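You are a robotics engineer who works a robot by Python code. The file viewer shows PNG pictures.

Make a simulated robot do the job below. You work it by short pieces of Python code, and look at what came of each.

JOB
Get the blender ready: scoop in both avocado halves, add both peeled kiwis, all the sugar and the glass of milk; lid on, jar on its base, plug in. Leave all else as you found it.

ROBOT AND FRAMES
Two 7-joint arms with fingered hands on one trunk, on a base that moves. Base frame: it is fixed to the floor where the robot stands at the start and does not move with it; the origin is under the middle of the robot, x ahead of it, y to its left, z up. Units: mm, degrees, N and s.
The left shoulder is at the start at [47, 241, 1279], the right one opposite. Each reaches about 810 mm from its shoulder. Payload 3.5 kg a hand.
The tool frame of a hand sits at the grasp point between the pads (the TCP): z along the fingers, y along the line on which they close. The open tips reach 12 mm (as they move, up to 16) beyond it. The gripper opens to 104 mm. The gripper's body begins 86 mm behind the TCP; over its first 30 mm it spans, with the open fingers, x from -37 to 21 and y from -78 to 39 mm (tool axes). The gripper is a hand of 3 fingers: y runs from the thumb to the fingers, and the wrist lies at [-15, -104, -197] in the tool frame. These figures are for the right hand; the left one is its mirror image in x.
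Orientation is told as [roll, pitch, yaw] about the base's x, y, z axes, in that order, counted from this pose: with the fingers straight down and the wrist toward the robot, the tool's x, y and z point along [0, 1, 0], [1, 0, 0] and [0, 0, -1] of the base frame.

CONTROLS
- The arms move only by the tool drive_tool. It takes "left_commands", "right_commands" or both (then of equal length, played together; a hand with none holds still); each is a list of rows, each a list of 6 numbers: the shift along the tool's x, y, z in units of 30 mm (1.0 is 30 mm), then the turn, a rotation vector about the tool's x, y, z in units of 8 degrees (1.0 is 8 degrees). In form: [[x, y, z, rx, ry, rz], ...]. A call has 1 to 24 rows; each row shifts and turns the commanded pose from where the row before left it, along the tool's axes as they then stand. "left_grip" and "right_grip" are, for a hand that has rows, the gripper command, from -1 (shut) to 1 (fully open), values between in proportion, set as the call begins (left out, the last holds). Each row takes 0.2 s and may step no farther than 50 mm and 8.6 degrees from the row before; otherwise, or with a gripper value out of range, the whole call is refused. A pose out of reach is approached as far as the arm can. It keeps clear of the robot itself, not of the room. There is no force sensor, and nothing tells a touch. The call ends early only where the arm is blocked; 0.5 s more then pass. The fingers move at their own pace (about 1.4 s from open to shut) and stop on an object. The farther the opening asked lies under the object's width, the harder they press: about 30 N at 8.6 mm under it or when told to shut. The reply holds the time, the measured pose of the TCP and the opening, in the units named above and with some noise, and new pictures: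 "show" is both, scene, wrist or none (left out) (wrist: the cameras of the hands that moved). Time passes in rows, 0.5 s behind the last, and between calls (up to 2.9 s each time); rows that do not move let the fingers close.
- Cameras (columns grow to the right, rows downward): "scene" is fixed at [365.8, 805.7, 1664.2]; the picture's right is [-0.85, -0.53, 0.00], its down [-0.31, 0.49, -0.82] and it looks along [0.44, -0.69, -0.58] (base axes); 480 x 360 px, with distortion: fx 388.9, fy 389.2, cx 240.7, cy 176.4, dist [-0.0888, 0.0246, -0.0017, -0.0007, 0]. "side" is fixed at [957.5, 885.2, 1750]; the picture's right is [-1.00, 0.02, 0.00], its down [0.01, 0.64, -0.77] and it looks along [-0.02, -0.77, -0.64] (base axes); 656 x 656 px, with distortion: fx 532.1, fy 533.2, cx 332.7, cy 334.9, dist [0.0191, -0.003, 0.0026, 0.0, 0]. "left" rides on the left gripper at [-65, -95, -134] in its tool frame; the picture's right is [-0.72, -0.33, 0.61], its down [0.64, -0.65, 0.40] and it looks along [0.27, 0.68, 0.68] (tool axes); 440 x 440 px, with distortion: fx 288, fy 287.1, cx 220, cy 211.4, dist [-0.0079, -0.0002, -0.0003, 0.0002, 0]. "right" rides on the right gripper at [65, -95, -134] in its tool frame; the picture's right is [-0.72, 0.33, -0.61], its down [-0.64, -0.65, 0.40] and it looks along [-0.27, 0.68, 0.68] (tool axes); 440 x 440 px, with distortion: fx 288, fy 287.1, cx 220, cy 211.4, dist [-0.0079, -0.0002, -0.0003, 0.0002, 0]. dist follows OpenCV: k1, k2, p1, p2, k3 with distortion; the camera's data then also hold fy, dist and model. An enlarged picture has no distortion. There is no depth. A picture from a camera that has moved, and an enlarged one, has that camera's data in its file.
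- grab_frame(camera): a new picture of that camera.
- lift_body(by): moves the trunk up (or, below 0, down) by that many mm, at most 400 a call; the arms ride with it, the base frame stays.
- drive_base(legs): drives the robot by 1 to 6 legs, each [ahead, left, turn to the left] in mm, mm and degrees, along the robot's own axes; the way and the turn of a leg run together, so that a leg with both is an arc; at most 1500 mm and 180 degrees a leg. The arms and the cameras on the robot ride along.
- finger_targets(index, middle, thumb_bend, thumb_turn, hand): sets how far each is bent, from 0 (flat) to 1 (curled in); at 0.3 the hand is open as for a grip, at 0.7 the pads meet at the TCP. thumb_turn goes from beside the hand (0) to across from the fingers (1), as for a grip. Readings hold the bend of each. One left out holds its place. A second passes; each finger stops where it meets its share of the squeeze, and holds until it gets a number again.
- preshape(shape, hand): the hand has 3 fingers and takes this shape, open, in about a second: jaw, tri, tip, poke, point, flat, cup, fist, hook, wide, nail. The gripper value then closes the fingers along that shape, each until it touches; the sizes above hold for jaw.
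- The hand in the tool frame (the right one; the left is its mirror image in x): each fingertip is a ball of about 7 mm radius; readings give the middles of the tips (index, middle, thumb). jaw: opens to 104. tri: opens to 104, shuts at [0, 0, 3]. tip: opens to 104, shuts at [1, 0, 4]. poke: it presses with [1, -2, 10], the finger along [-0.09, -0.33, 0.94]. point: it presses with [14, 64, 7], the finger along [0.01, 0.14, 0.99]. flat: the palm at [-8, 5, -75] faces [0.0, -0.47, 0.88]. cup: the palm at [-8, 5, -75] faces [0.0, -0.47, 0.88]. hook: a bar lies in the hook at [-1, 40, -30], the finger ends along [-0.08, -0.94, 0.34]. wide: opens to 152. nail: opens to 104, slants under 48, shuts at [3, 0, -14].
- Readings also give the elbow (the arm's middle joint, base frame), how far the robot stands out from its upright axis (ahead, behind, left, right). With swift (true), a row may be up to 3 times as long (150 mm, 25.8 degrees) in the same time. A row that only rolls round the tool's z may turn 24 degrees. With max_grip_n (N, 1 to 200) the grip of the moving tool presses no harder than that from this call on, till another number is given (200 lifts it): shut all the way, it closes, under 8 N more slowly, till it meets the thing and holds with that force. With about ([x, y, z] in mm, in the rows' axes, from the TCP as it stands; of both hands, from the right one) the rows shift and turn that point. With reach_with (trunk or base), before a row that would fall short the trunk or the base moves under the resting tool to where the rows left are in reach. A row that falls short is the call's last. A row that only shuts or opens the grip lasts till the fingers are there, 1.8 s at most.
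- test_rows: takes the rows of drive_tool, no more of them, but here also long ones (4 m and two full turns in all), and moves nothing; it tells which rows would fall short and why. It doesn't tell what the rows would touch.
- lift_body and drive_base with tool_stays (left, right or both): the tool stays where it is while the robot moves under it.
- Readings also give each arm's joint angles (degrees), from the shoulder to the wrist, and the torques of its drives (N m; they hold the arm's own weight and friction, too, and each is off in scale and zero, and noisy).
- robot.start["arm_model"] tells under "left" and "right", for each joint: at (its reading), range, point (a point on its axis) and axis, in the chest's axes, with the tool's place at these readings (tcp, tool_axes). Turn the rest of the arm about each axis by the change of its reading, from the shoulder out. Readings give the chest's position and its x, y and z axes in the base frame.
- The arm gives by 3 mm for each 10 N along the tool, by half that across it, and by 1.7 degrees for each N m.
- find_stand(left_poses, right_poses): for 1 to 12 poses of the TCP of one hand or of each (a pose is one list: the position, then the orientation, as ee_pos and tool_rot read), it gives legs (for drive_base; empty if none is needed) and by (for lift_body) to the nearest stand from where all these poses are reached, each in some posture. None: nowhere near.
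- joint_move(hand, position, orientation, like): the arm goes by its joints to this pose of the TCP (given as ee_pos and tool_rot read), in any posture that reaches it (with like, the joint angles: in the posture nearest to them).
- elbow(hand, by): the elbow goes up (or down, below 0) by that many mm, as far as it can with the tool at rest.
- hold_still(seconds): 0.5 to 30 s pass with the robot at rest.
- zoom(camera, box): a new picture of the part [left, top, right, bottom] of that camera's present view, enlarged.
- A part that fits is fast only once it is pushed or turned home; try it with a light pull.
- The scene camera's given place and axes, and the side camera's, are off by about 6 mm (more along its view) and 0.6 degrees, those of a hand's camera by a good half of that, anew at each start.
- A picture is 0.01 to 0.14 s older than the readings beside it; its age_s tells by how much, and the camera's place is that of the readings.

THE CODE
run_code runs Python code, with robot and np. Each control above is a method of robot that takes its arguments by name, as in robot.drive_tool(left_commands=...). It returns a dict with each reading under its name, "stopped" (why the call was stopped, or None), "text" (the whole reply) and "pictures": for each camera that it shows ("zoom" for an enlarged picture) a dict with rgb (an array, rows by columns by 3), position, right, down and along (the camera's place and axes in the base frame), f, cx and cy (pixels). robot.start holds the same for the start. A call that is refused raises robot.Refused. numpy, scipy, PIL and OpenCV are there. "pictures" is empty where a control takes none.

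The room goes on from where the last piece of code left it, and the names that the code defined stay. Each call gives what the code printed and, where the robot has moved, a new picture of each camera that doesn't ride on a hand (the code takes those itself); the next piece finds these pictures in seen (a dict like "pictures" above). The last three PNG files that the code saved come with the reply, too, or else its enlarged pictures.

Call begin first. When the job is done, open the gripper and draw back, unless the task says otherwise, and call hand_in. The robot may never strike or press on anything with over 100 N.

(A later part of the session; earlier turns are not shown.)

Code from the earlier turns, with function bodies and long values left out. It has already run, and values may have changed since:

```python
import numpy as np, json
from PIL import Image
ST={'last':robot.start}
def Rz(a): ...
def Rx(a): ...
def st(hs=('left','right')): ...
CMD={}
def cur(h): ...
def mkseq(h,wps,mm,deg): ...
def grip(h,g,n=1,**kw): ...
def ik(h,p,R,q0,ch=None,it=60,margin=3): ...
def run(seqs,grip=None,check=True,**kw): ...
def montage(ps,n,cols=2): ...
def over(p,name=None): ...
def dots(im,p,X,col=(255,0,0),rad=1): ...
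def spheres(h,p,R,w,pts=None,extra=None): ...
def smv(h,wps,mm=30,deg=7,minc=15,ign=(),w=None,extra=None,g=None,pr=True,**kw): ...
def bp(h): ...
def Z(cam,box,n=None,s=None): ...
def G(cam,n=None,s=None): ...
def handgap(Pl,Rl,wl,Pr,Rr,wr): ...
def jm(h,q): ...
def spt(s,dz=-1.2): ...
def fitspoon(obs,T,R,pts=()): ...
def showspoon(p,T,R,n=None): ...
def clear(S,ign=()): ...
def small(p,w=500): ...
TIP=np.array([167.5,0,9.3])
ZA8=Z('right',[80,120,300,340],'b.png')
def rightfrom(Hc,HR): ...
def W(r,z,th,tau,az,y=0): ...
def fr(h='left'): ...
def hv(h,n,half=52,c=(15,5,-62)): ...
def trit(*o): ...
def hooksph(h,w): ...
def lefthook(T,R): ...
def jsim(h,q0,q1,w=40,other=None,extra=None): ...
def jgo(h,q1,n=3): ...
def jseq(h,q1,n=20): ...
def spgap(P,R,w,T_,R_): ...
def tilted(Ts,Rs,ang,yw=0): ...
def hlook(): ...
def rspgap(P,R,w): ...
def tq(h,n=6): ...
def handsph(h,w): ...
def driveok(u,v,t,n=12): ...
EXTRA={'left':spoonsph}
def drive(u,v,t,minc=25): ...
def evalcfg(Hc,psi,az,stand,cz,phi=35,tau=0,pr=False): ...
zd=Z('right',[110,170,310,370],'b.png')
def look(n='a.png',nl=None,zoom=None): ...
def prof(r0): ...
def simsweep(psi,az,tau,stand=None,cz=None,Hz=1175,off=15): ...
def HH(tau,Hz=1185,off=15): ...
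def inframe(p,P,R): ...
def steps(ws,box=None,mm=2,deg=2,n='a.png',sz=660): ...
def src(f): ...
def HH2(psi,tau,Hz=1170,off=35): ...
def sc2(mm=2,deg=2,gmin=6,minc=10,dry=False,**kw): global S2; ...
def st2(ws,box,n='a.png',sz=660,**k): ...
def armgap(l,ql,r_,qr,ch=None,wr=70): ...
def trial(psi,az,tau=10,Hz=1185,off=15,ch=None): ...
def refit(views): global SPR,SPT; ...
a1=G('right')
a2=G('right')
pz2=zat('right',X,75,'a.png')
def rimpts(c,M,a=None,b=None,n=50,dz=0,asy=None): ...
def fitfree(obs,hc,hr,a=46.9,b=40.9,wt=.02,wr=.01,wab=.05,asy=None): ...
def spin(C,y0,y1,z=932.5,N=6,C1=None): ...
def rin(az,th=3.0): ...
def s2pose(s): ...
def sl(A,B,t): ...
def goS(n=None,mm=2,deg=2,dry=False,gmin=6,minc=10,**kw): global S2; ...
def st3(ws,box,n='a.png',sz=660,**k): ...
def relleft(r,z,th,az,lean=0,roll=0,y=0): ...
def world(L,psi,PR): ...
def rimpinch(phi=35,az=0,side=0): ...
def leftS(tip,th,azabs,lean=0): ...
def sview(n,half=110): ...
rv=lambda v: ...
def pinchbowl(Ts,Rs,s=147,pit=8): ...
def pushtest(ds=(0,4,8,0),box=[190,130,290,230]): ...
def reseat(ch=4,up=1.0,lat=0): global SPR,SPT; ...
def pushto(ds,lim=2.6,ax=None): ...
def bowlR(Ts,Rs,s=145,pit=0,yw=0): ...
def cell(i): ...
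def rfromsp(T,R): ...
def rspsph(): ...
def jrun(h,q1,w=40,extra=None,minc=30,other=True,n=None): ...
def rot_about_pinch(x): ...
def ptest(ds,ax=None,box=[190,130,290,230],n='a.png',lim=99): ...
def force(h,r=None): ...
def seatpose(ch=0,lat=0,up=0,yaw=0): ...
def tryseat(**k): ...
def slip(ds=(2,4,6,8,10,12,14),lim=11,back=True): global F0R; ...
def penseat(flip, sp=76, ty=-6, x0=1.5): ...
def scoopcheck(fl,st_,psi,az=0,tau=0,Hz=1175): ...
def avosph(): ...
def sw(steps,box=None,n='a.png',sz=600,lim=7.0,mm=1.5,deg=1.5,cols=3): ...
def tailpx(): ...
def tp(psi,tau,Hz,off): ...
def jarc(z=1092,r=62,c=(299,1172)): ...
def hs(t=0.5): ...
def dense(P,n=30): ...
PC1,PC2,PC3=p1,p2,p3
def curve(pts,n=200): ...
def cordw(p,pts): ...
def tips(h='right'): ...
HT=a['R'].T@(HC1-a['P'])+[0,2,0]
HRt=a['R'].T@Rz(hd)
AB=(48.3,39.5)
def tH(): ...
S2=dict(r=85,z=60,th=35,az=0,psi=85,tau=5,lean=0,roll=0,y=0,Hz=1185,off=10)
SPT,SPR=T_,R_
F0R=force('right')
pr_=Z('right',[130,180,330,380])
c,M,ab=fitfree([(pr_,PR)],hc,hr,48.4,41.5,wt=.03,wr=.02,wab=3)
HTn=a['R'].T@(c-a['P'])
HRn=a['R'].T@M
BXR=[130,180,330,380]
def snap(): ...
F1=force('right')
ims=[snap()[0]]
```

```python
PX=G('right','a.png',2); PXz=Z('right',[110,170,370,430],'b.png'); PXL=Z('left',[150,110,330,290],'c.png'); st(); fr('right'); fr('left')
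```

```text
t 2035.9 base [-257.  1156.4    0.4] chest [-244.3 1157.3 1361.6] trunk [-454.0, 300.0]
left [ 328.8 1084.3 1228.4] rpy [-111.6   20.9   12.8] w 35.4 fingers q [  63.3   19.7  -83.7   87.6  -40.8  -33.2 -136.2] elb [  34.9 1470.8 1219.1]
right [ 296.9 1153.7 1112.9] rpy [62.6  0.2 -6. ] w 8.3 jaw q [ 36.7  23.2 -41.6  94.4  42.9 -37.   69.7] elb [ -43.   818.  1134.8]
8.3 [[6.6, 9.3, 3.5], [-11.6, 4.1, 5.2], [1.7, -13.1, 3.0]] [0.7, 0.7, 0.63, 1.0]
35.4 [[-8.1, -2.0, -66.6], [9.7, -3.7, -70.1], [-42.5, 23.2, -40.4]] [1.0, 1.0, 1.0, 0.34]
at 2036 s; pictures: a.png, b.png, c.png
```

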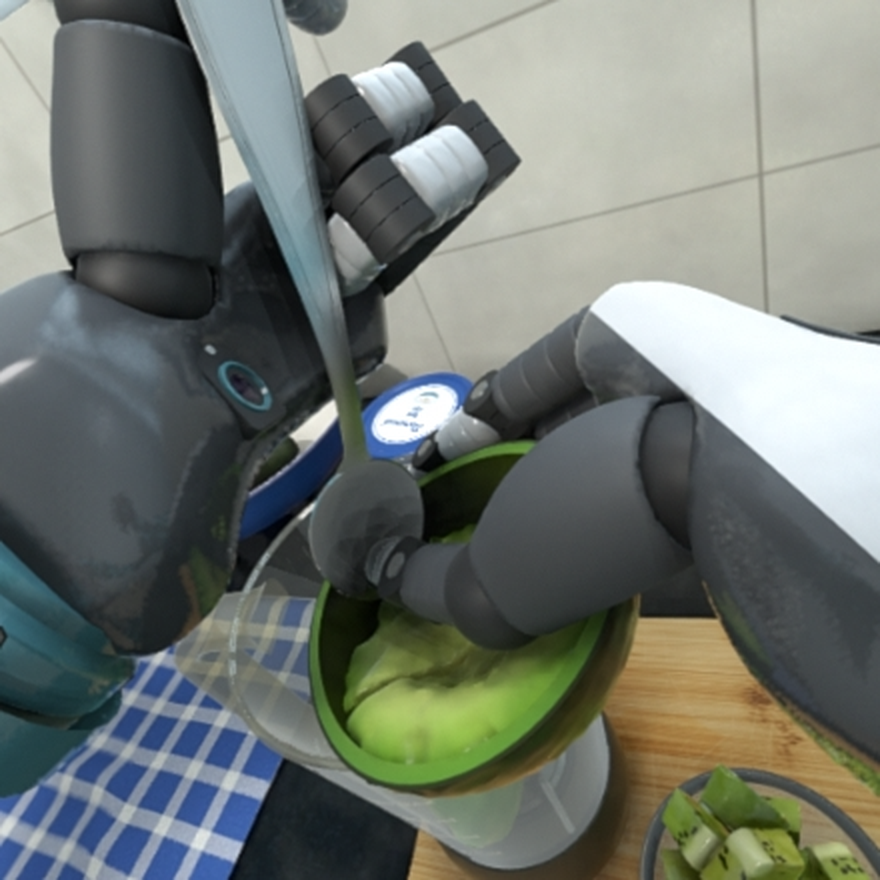

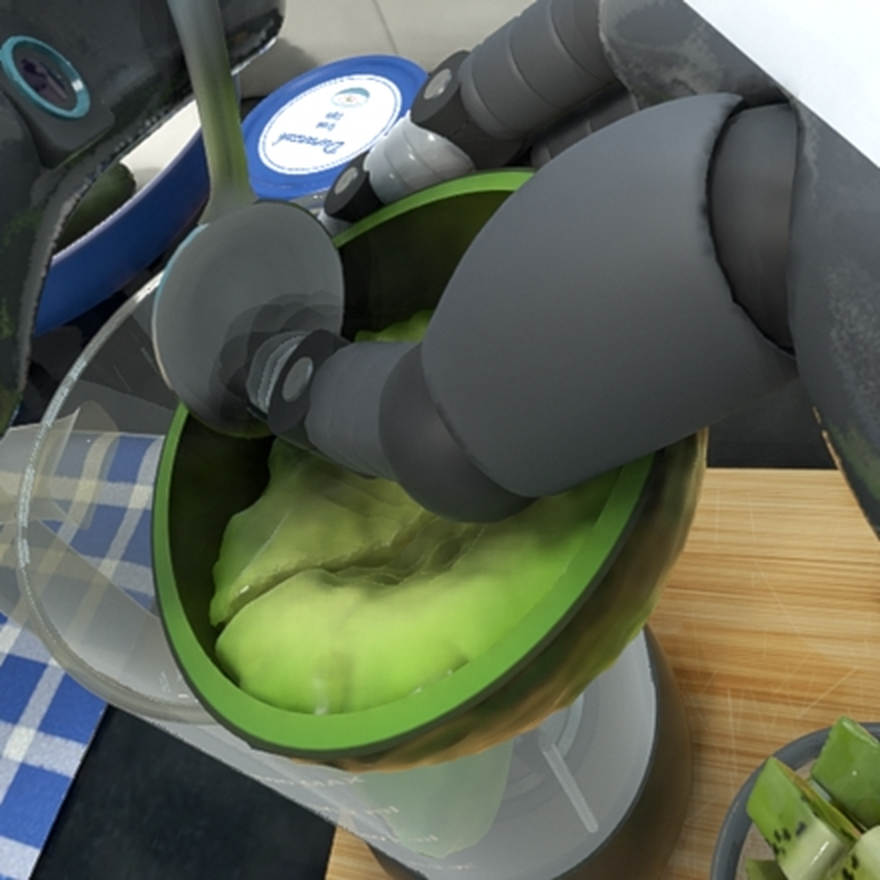

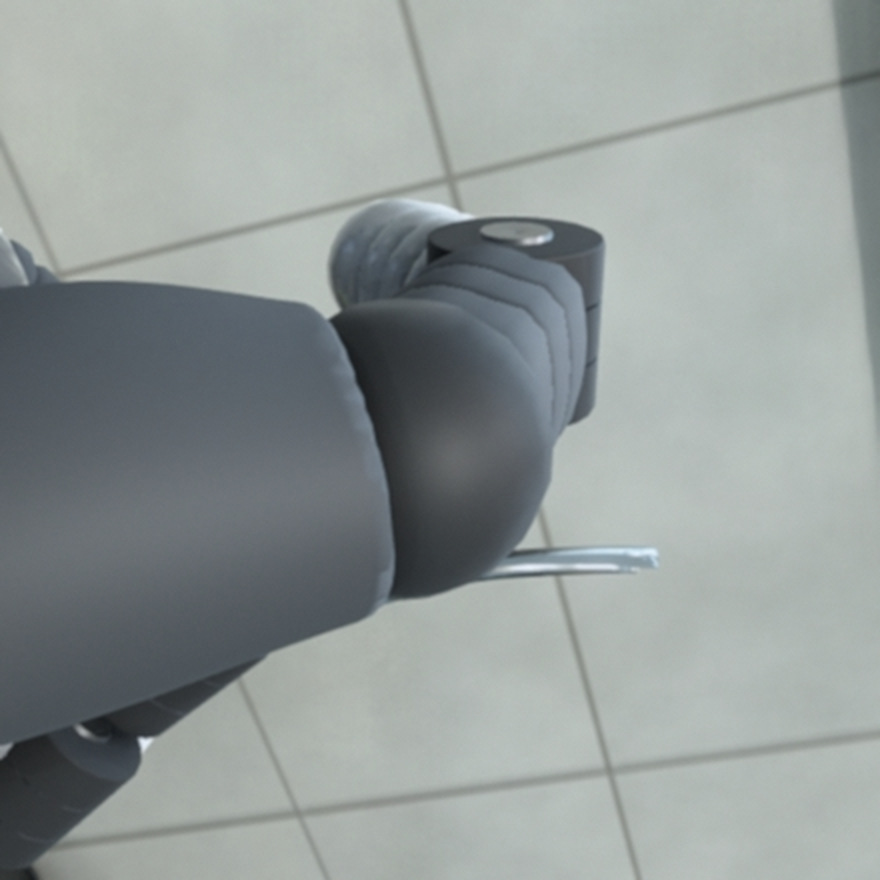

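```python
PR=np.array([(155,560),(153,500),(165,445),(178,410),(160,610),(185,675),(225,725),(275,752),(330,760),(400,748),(470,710),(540,650),(600,570),(640,500),(655,460),(340,235),(390,205),(450,178),(500,169),(530,170)],float)
a=PXz; hc0=a['P']+a['R']@HTn+[-25,0,0]; hr0=Rz(-35)@a['R']@HRn@Rx(-15)
best=None
for yaw in (-50,-20,10,40):
    c,M,ab=fitfree([(a,PR)],hc0,Rz(yaw)@a['R']@HRn@Rx(-10),48.4,41.5,wt=.005,wr=.005,wab=3)
    print('  ',yaw)
montage([small(over(x),450) for x in (pz2,ZA8,zd,a1,a2,PC1)],'b.png',3)
```

```text
c [ 268.3 1135.  1127.6] head 67.3 n [-0.1  0.3  0.9] ab 48.4 41.5 dx [ 4.9  3.3 11.3 -2.4  4.6 36.2] rms 0.21
   -50
c [ 268.3 1135.  1127.6] head 67.3 n [-0.1  0.3  0.9] ab 48.4 41.5 dx [ 7.2 -0.3 10.6  2.9 11.5  7.4] rms 0.21
   -20
c [ 268.3 1135.  1127.6] head 67.3 n [-0.1  0.3  0.9] ab 48.4 41.5 dx [  7.4  -4.4   9.5   8.2  17.8 -21.5] rms 0.21
   10
c [ 268.3 1135.  1127.6] head 67.3 n [-0.1  0.3  0.9] ab 48.4 41.5 dx [  5.4  -8.    8.4  13.2  23.6 -50.6] rms 0.21
   40
at 2036 s; pictures: b.png
```

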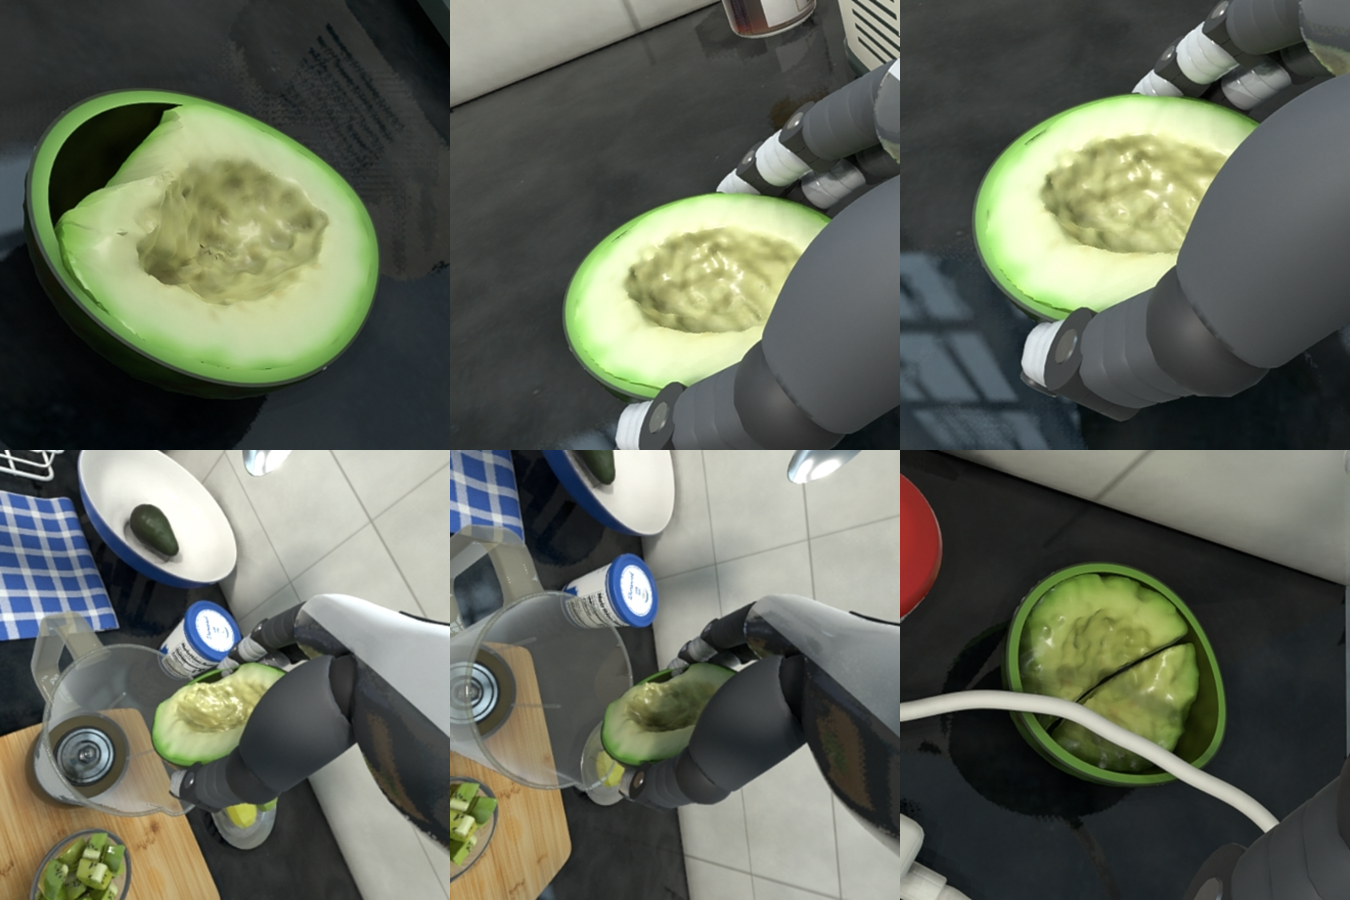

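```python
Hx_c,Hx_M=c,M
HTx=a['R'].T@(c-a['P']); HRx=a['R'].T@M; print(M.round(2))
print('tips in H',[(HRx.T@(np.array(t)-HTx)).round(1) for t in ST['last']['right_fingertips']])
bL=G('left'); T0,Rs0=bL['P']+bL['R']@SPT,bL['R']@SPR
PTa=np.array([(262,200),(300,208),(330,235),(344,285),(341,330),(262,437),(225,433),(190,410),(163,370),(153,320),(160,270),(190,232),(208,190),(200,130),(185,70),(168,5),(248,170),(242,110),(230,50),(219,5)],float)
PTb=np.array([(180,5),(205,85),(240,170),(280,255),(315,335),(335,400),(277,5),(297,80),(312,160),(328,240),(345,320)],float)
best=None
for roll in (-60,-30,0,30,60):
    R_i=Rs0@Rx(roll); T_i=T0+(Rs0-R_i)@spt(100)
    T_,R_,e=fitspoon([(PXz,PTa),(PX,PTb),(PXL,np.array([(520,551),(600,547),(520,575),(600,573)],float))],T_i,R_i,pts=[(PXL,0,659,557)]); print(roll,round(e,2),T_,R_.round(2).tolist(),T_+R_@TIP)
    if best is None or e<best[0]: best=(e,T_,R_)
_,TSx,RSx=best
print('tip in H',M.T@(TSx+RSx@TIP-c),'axes in H',(M.T@RSx).round(2).T,'tips in spoon',[(RSx.T@(t-TSx)).round(1) for t in tips()])
print('in left',bL['R'].T@(TSx-bL['P']),(bL['R'].T@RSx).round(2),SPT,SPR.round(2))
Image.fromarray(np.hstack([small(showspoon(x,TSx,RSx),600) for x in (PX,PXz,PXL)])).save('a.png')
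```

```text
[[ 0.4 -0.9 -0.1]
 [ 0.9  0.3  0.3]
 [-0.3 -0.2  0.9]]
tips in H [array([ 38.5, -26. ,  -4.2]), array([ 35.6, -19.5, -21.8]), array([31. , -4.4, -6.7])]
-60 1.34 [ 303.  1131.5 1266.4] [[-0.22, -0.35, 0.91], [0.14, 0.91, 0.39], [-0.97, 0.21, -0.15]] [ 274.7 1158.  1103.1]
-30 0.48 [ 304.2 1132.  1266.4] [[-0.1, 0.7, -0.71], [0.23, -0.68, -0.7], [-0.97, -0.23, -0.09]] [ 280.8 1163.3 1103.3]
0 0.45 [ 304.2 1132.  1266.4] [[-0.1, 0.7, -0.71], [0.23, -0.68, -0.7], [-0.97, -0.23, -0.09]] [ 280.8 1163.3 1103.3]
30 0.44 [ 304.2 1132.  1266.4] [[-0.1, 0.7, -0.71], [0.23, -0.68, -0.7], [-0.97, -0.23, -0.09]] [ 280.8 1163.3 1103.3]
60 0.44 [ 304.2 1132.  1266.4] [[-0.1, 0.7, -0.71], [0.23, -0.68, -0.7], [-0.97, -0.23, -0.09]] [ 280.8 1163.3 1103.3]
tip in H [ 36.5   2.  -14.5] axes in H [[ 0.4  0.3 -0.8]
 [-0.3 -0.8 -0.5]
 [-0.9  0.4 -0.3]] tips in spoon [array([150.3,  17.7,  -7.5]), array([165.9,  21.7,   2.6]), array([156.4,   3.1,   9.1])]
in left [-47.8 -26.7 -38.6] [[ 0.8  0.3  0.6]
 [ 0.3  0.6 -0.8]
 [-0.6  0.8  0.3]] [-58.  -30.5 -56.1] [[ 0.8 -0.2  0.6]
 [ 0.4  0.9 -0.2]
 [-0.5  0.4  0.8]]
at 2036 s; pictures: a.png
```

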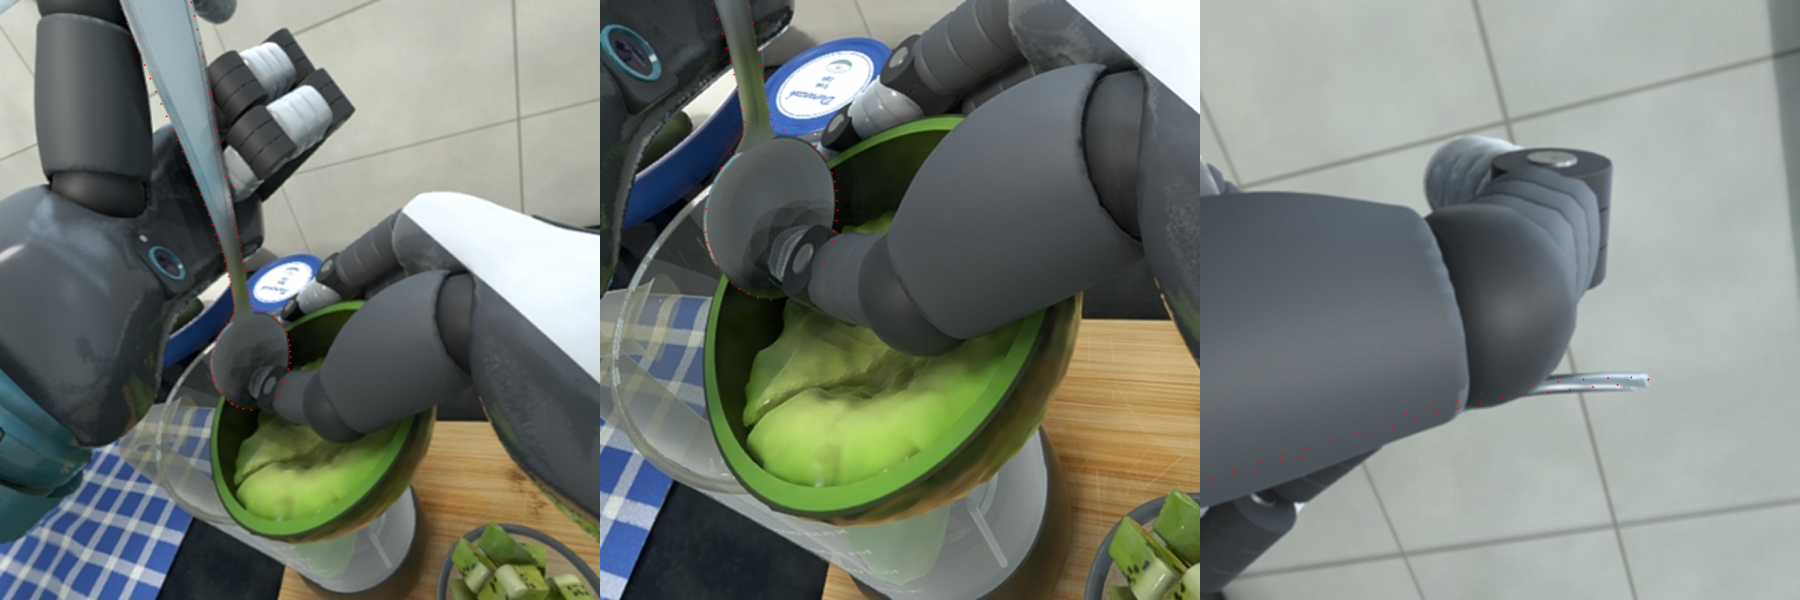

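```python
BXX=[110,170,370,430]
STx=PXz['R'].T@(TSx-PXz['P']); SRx=PXz['R'].T@RSx
def snapx(sz=500,box=None):
    p=Z('right',box or BXX); im=showspoon(p,p['P']+p['R']@STx,p['R']@SRx); dots(im,p,rimpts(p['P']+p['R']@HTx,p['R']@HRx,48.4,41.5),(0,0,255),2); return small(im,sz),p
EXTRA.pop('left',None); CMD.pop('left',None)
P,R=cur('left'); d=np.array([0.76,0.63,0.15]); ims=[]
for k in (6,14,30):
    run({'left':mkseq('left',[(P+d*k,R)],3,3)}); ims.append(snapx(600,[40,20,400,400])[0]); print(k,ST['last']['right_fingertips'],bp('right')[0])
montage(ims,'a.png',3)
```

```text
6 [[6.0, 7.6, 3.8], [-11.1, 2.4, 4.7], [3.7, -9.5, 0.8]] [ 297.1 1154.2 1112.8]
14 [[6.0, 7.6, 3.8], [-11.1, 2.4, 4.7], [3.7, -9.5, 0.8]] [ 297.1 1154.2 1112.2]
30 [[6.0, 7.6, 3.8], [-11.1, 2.4, 4.7], [3.7, -9.5, 0.8]] [ 297.1 1154.1 1112.2]
at 2039 s; pictures: scene, side, a.png
```

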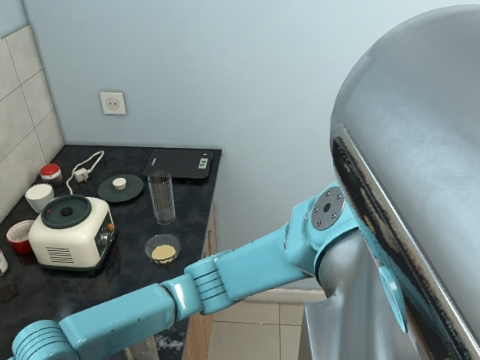

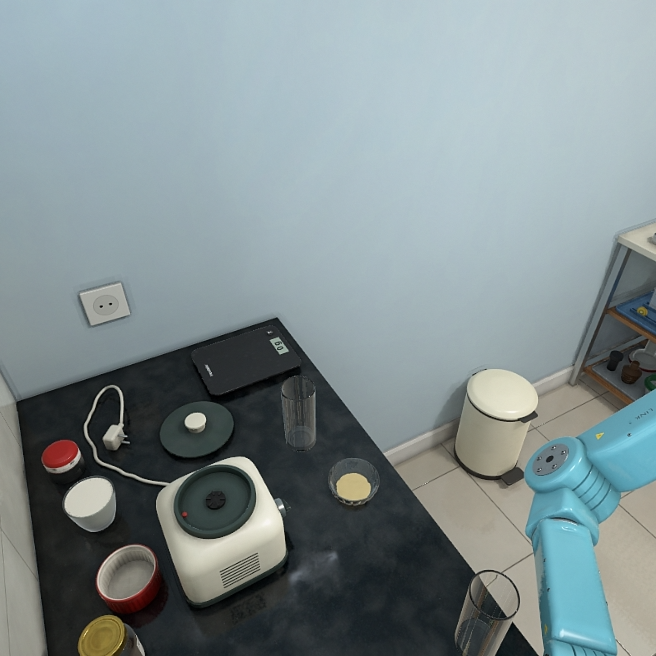

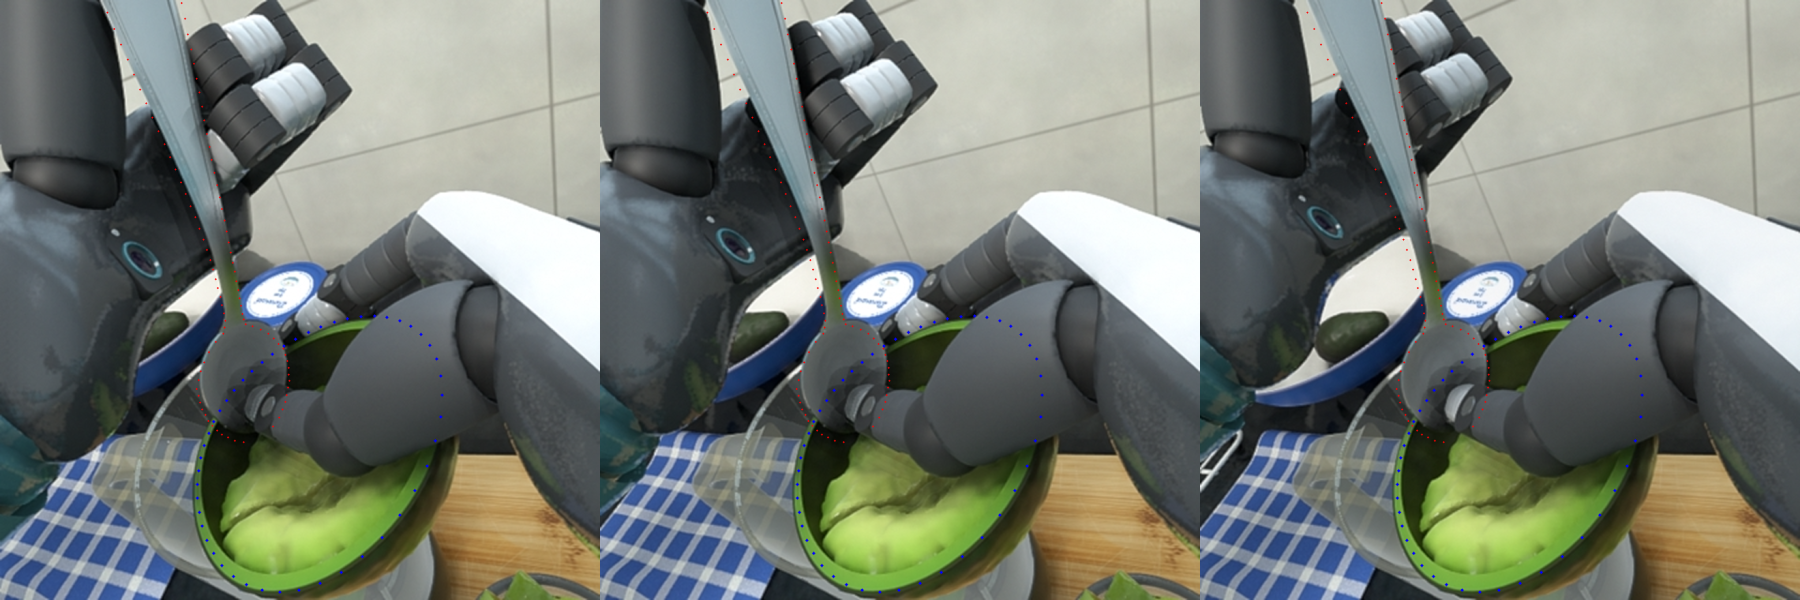

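```python
P,R=cur('left')
SPW=np.array([np.r_[TSx+RSx@spt(s),10] for s in range(0,168,8)])
def gapS(h,seq,w,W): return min((np.linalg.norm(spheres(h,p,r,w)[:,None,:3]-W[None,:,:3],axis=2)-spheres(h,p,r,w)[:,3:4]-W[None,:,3]).min() for p,r in seq)
wl=[(P+[25,25,8],R),(P+[45,110,30],R),(P+[20,210,60],R)]
sq=mkseq('left',wl,10,4); print([round(gapS('left',[x],0,SPW)) for x in sq], min(handgap(*x,0,*cur('right'),10)[0] for x in sq))
smv('left',wl,10,4,w=0,minc=20)
CMD.pop('right',None)
i0,p0=snapx(); F1=force('right'); ims=[i0]
P,R=cur('right')
for dz in (3,6,10):
    run({'right':[(P+[0,0,dz],R)]}); hs(0.5); ims.append(snapx()[0]); print(dz,bp('right')[0],-(force('right')-F1),ST['last']['right_fingertips'])
montage(ims,'a.png',2)
```

```text
[21, 28, 34, 41, 49, 55, 61, 68, 75, 83, 91, 98, 106, 115, 121, 128, 135, 143, 151, 159, 167, 175, 183, 191, 199] 56.7
left ikerr 0.2 q [  58.1   47.2  -60.9   90.3  -53.    -1.6 -120. ] elb [ -32.7 1602.9 1247.5] [('jar', (65, 0, 36)), ('jhandle', (72, 3, 38)), ('spout', (93, 0, 10)), ('rack0', (173, 13, 49))]
  dev right [ 0.5  2.7 -2.4] 0.1
3 [ 297.3 1155.2 1114.4] [ 2.   2.2 -3.1] [[6.0, 7.6, 3.8], [-11.1, 2.4, 4.7], [1.8, -9.5, 0.5]]
6 [ 296.7 1155.1 1117. ] [-0.6  0.1 -3.1] [[6.6, 5.1, 2.9], [-13.0, 0.8, 4.3], [1.8, -9.5, 0.5]]
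10 [ 297.  1155.3 1120.9] [-1.5  0.1 -4.1] [[4.9, 4.3, 1.9], [-13.0, 0.8, 4.3], [1.2, -10.7, 1.2]]
at 2048 s; pictures: scene, side, a.png
```

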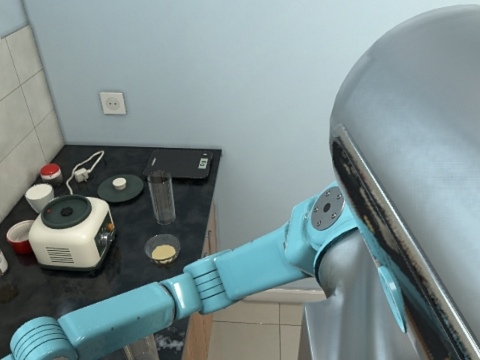

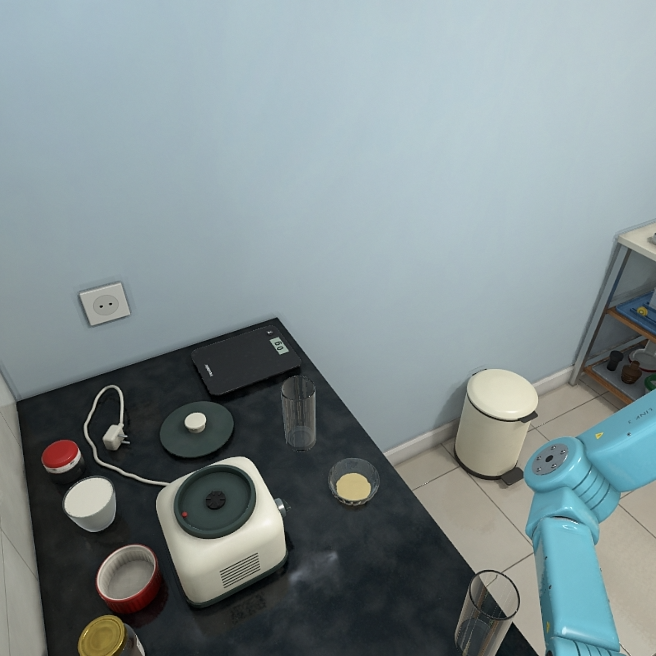

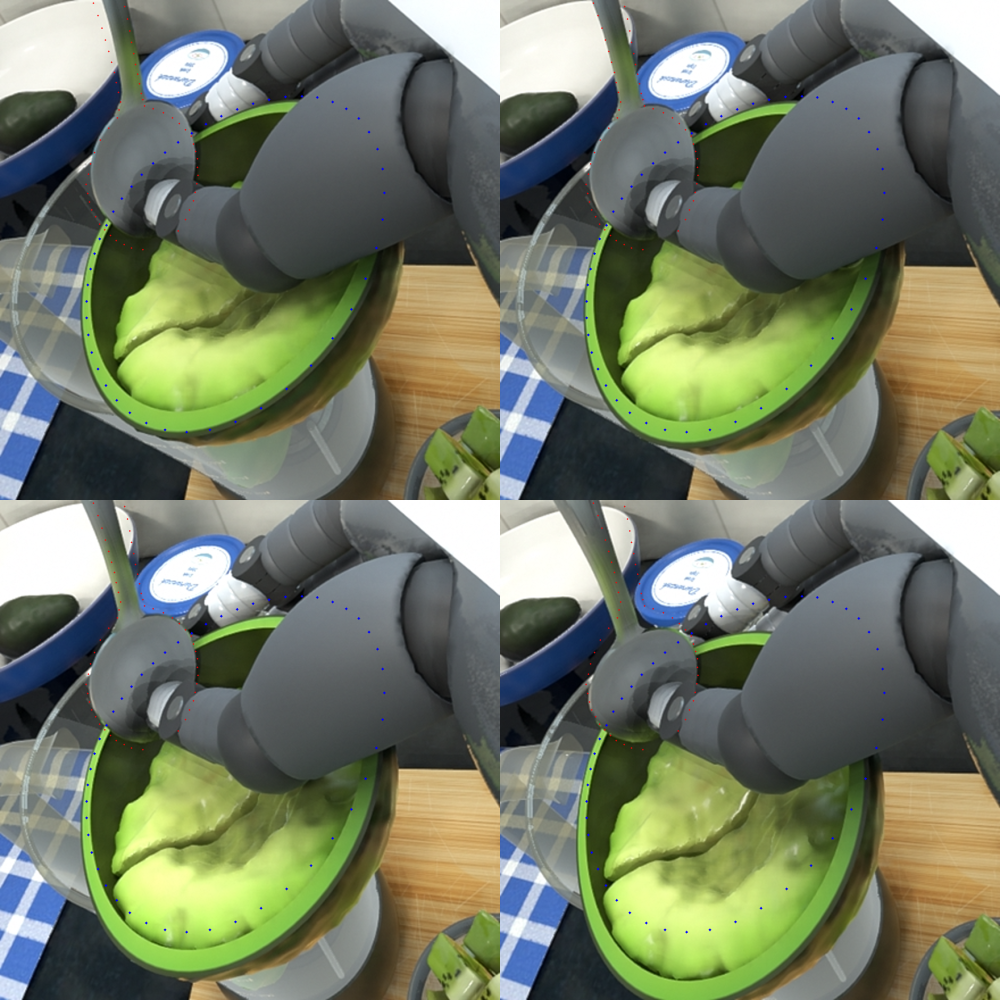

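```python
PX=G('right','a.png',2); PXz=Z('right',[120,190,360,430],'b.png'); fr('right')
```

```text
4.5 [[4.9, 4.3, 1.9], [-13.0, 0.8, 4.3], [1.2, -10.7, 1.2]] [0.71, 0.71, 0.65, 1.0]
at 2048 s; pictures: a.png, b.png
```

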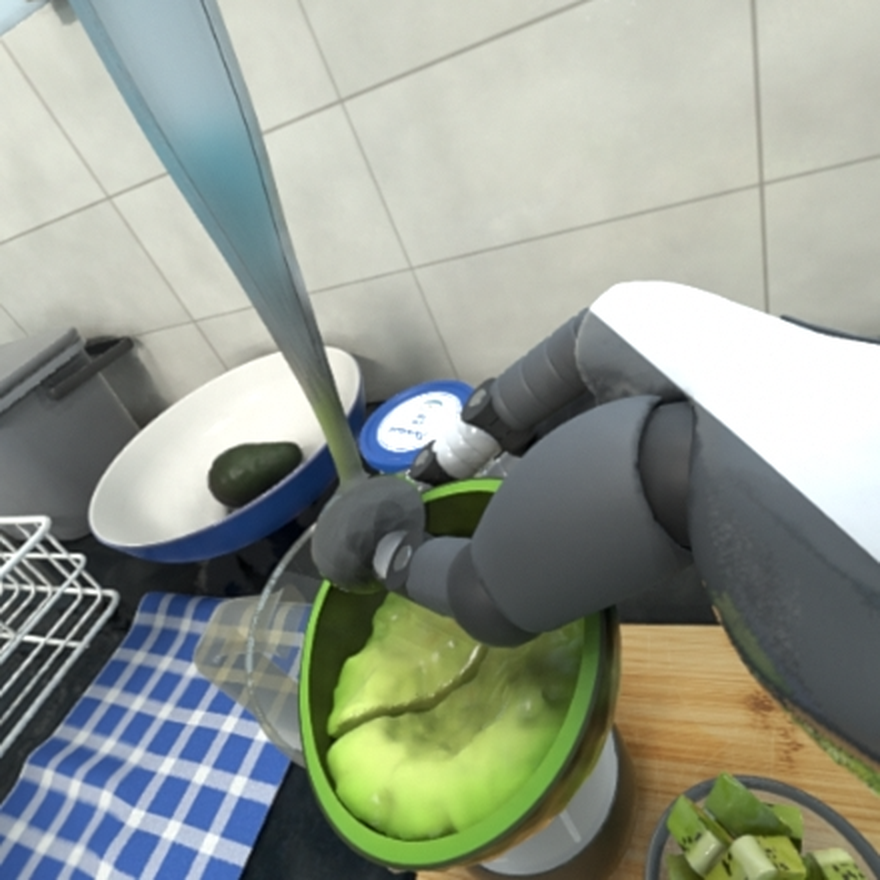

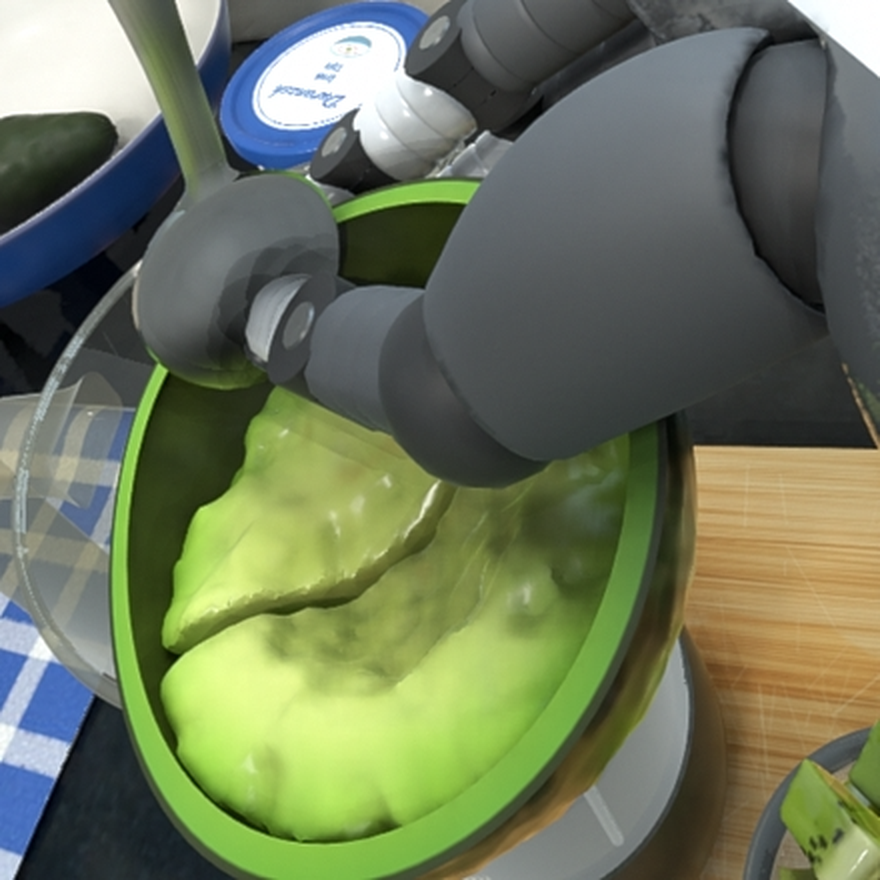

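```python
PR=np.array([(110,600),(112,520),(125,440),(155,368),(118,690),(140,775),(180,838),(215,868),(410,870),(480,820),(560,745),(620,655),(655,560),(668,460),(338,205),(380,187),(430,179),(475,181)],float)
a=PXz; c,M,ab=fitfree([(a,PR)],Hx_c,Hx_M,48.4,41.5,wt=.005,wr=.005,wab=3); Hx_c,Hx_M=c,M
HTx=a['R'].T@(c-a['P']); HRx=a['R'].T@M; print(M.round(2))
print('tips in H',[(HRx.T@(np.array(t)-HTx)).round(1) for t in ST['last']['right_fingertips']])
PTa=np.array([(250,174),(290,173),(322,195),(339,240),(338,275),(262,383),(220,389),(175,373),(145,340),(134,295),(145,245),(170,212),(178,160),(155,95),(132,40),(112,3),(222,145),(205,80),(185,25)],float)
PTb=np.array([(76,5),(115,85),(165,170),(230,265),(280,350),(315,415),(217,5),(240,75),(265,150),(290,235),(318,330)],float)
T_,R_,e=fitspoon([(PXz,PTa),(PX,PTb)],TSx+[0,0,8],RSx); TSx,RSx=T_,R_; print(e,T_,R_.round(2).tolist())
STx=PXz['R'].T@(TSx-PXz['P']); SRx=PXz['R'].T@RSx
print('tip in H',M.T@(TSx+RSx@TIP-c),'axes in H',(M.T@RSx).round(2).T,'tips in spoon',[(RSx.T@(t-TSx)).round(1) for t in tips()])
J=(jarc()[:,:]-c)@M; e_=np.sqrt((J[:,0]/48.4)**2+(J[:,1]/41.5)**2+(J[:,2]/33.5)**2); i=e_.argmin(); print('jar contact',jarc()[i],J[i],e_[i])
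im=showspoon(PX,TSx,RSx); dots(im,PX,jarc(),(255,255,0),2); dots(im,PX,rimpts(c,M,48.4,41.5),(0,0,255),2); Image.fromarray(im).save('a.png')
```

```text
c [ 260.2 1140.  1129.8] head 50.3 n [-0.1  0.3  1. ] ab 48.4 41.5 dx [  0.8   8.7   4.2  -1.3  -4.  -18. ] rms 0.38
[[ 0.6 -0.8 -0.1]
 [ 0.8  0.6  0.3]
 [-0.1 -0.3  0.9]]
tips in H [array([ 41.3, -19.4,  -4.8]), array([ 36.8, -14.9, -22.1]), array([31.6, -7.4, -6. ])]
0.28336230722293976 [ 274.8 1130.4 1272.3] [[0.11, 0.72, -0.68], [0.25, -0.68, -0.69], [-0.96, -0.1, -0.25]]
tip in H [ 39.5   0.5 -15.8] axes in H [[ 0.4  0.3 -0.9]
 [-0.1 -0.9 -0.4]
 [-0.9  0.2 -0.3]] tips in spoon [array([152.3,  14.3,  -0.1]), array([166.8,  16.8,  11. ]), array([153.4,   4.1,  11.5])]
jar contact [ 247.3 1137.7 1092. ] [ -4.3  18.7 -35.1] 1.1437533904863368
at 2048 s; pictures: a.png
```

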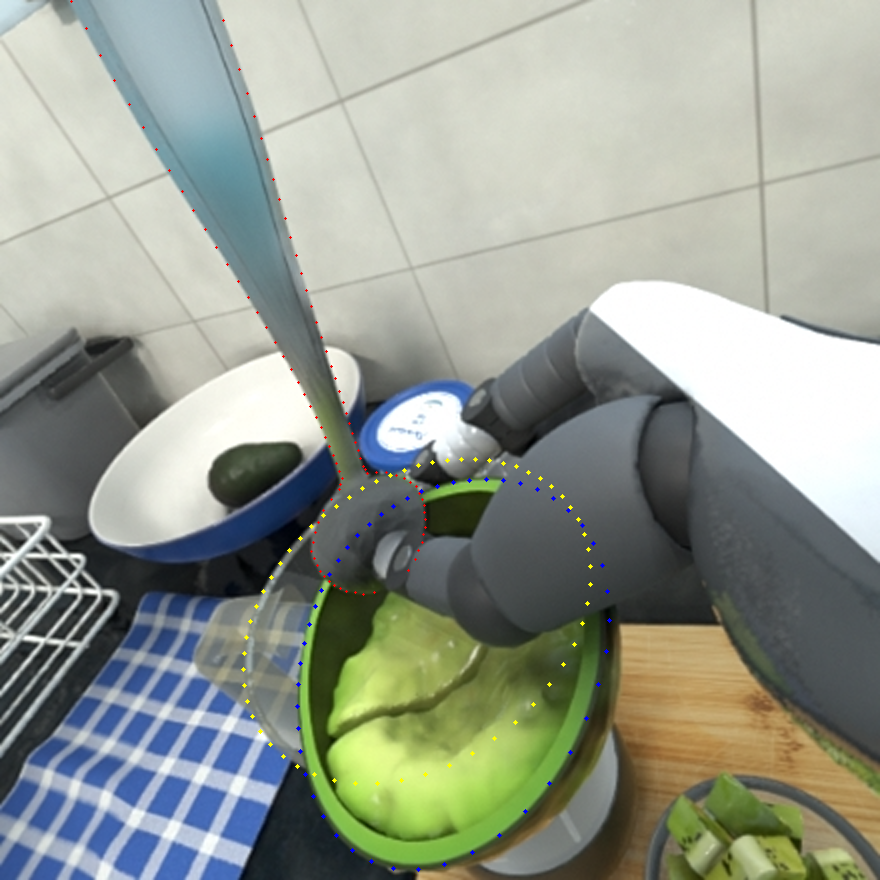

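```python
BXX=[120,190,360,430]
ims=[]; P,R=cur('right')
grip('right',-1,2,max_grip_n=16); hs(0.5); ims.append(snapx()[0]); print(ST['last']['right_fingertips']); F1=force('right')
for dz in (3,7):
    run({'right':[(P+[0,0,dz],R)]}); hs(0.5); ims.append(snapx()[0]); print(dz,bp('right')[0],-(force('right')-F1),ST['last']['right_fingertips'])
montage(ims,'a.png',3)
```

```text
[[6.3, 2.7, 3.2], [-10.0, 1.3, 4.9], [2.7, -10.3, 0.2]]
3 [ 296.8 1154.9 1123.4] [ 2.   1.  -1.5] [[6.3, 2.7, 3.2], [-10.0, 1.3, 4.9], [1.2, -9.9, 0.4]]
7 [ 296.2 1154.8 1127. ] [ 0.6  0.3 -1. ] [[6.3, 2.7, 3.2], [-10.0, 1.3, 4.9], [1.2, -9.9, 0.4]]
at 2051 s; pictures: scene, side, a.png
```

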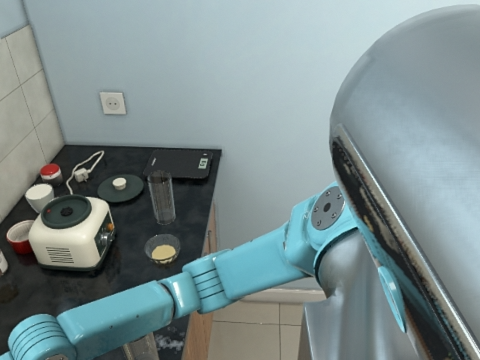

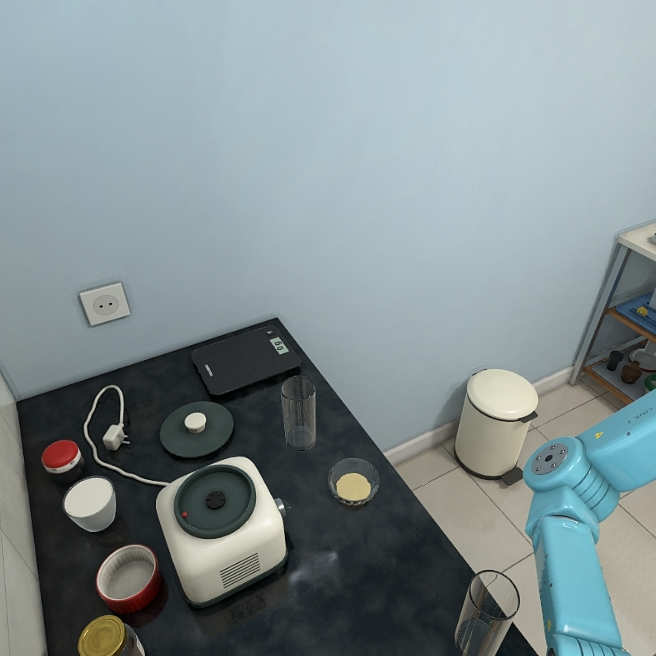

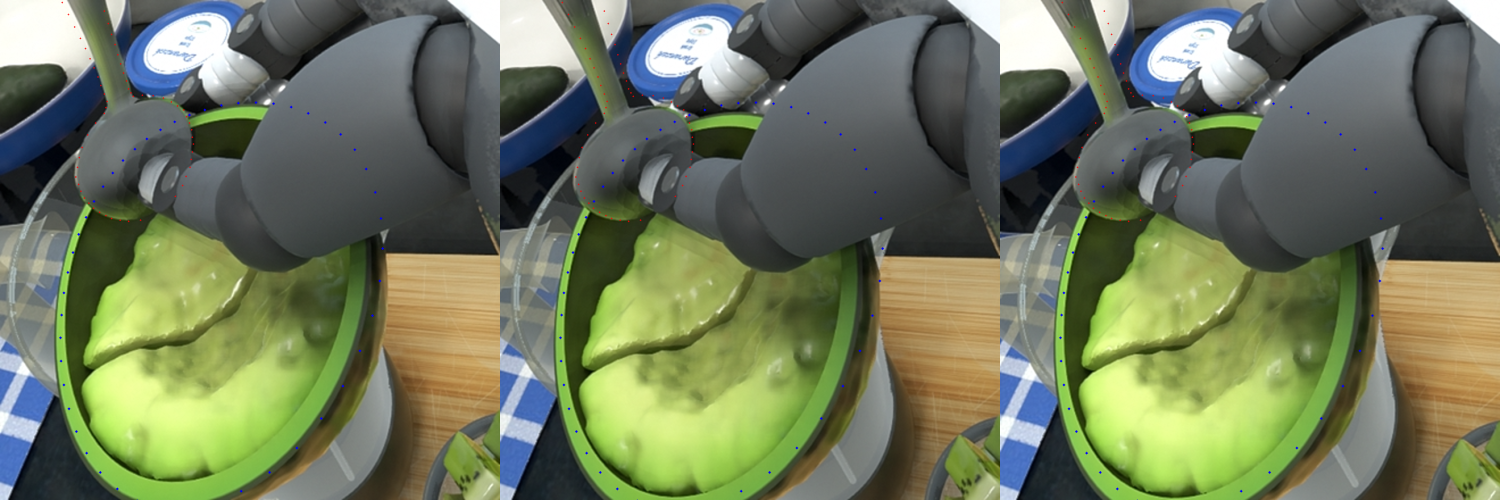

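```python
BXX=[110,200,350,440]
ims=[snapx(600)[0]]; P,R=cur('right')
run({'right':mkseq('right',[(P+[0,0,6],R)],3,3)}); hs(0.5); ims.append(snapx(600)[0]); print(ST['last']['right_fingertips'])
hs(3); im,PXz=snapx(600); ims.append(im); print(ST['last']['right_fingertips'])
montage(ims,'a.png',3); Image.fromarray(over(PXz)).save('b.png'); PX=G('right','c.png',2)
```

```text
dev right [ 1.9  2.1 -2.7] 0.3
[[6.3, 2.7, 3.2], [-10.0, 1.3, 4.9], [1.2, -9.9, 0.4]]
[[6.3, 2.7, 3.2], [-10.0, 1.3, 4.9], [1.2, -9.9, 0.4]]
at 2056 s; pictures: scene, side, a.png, b.png, c.png
```

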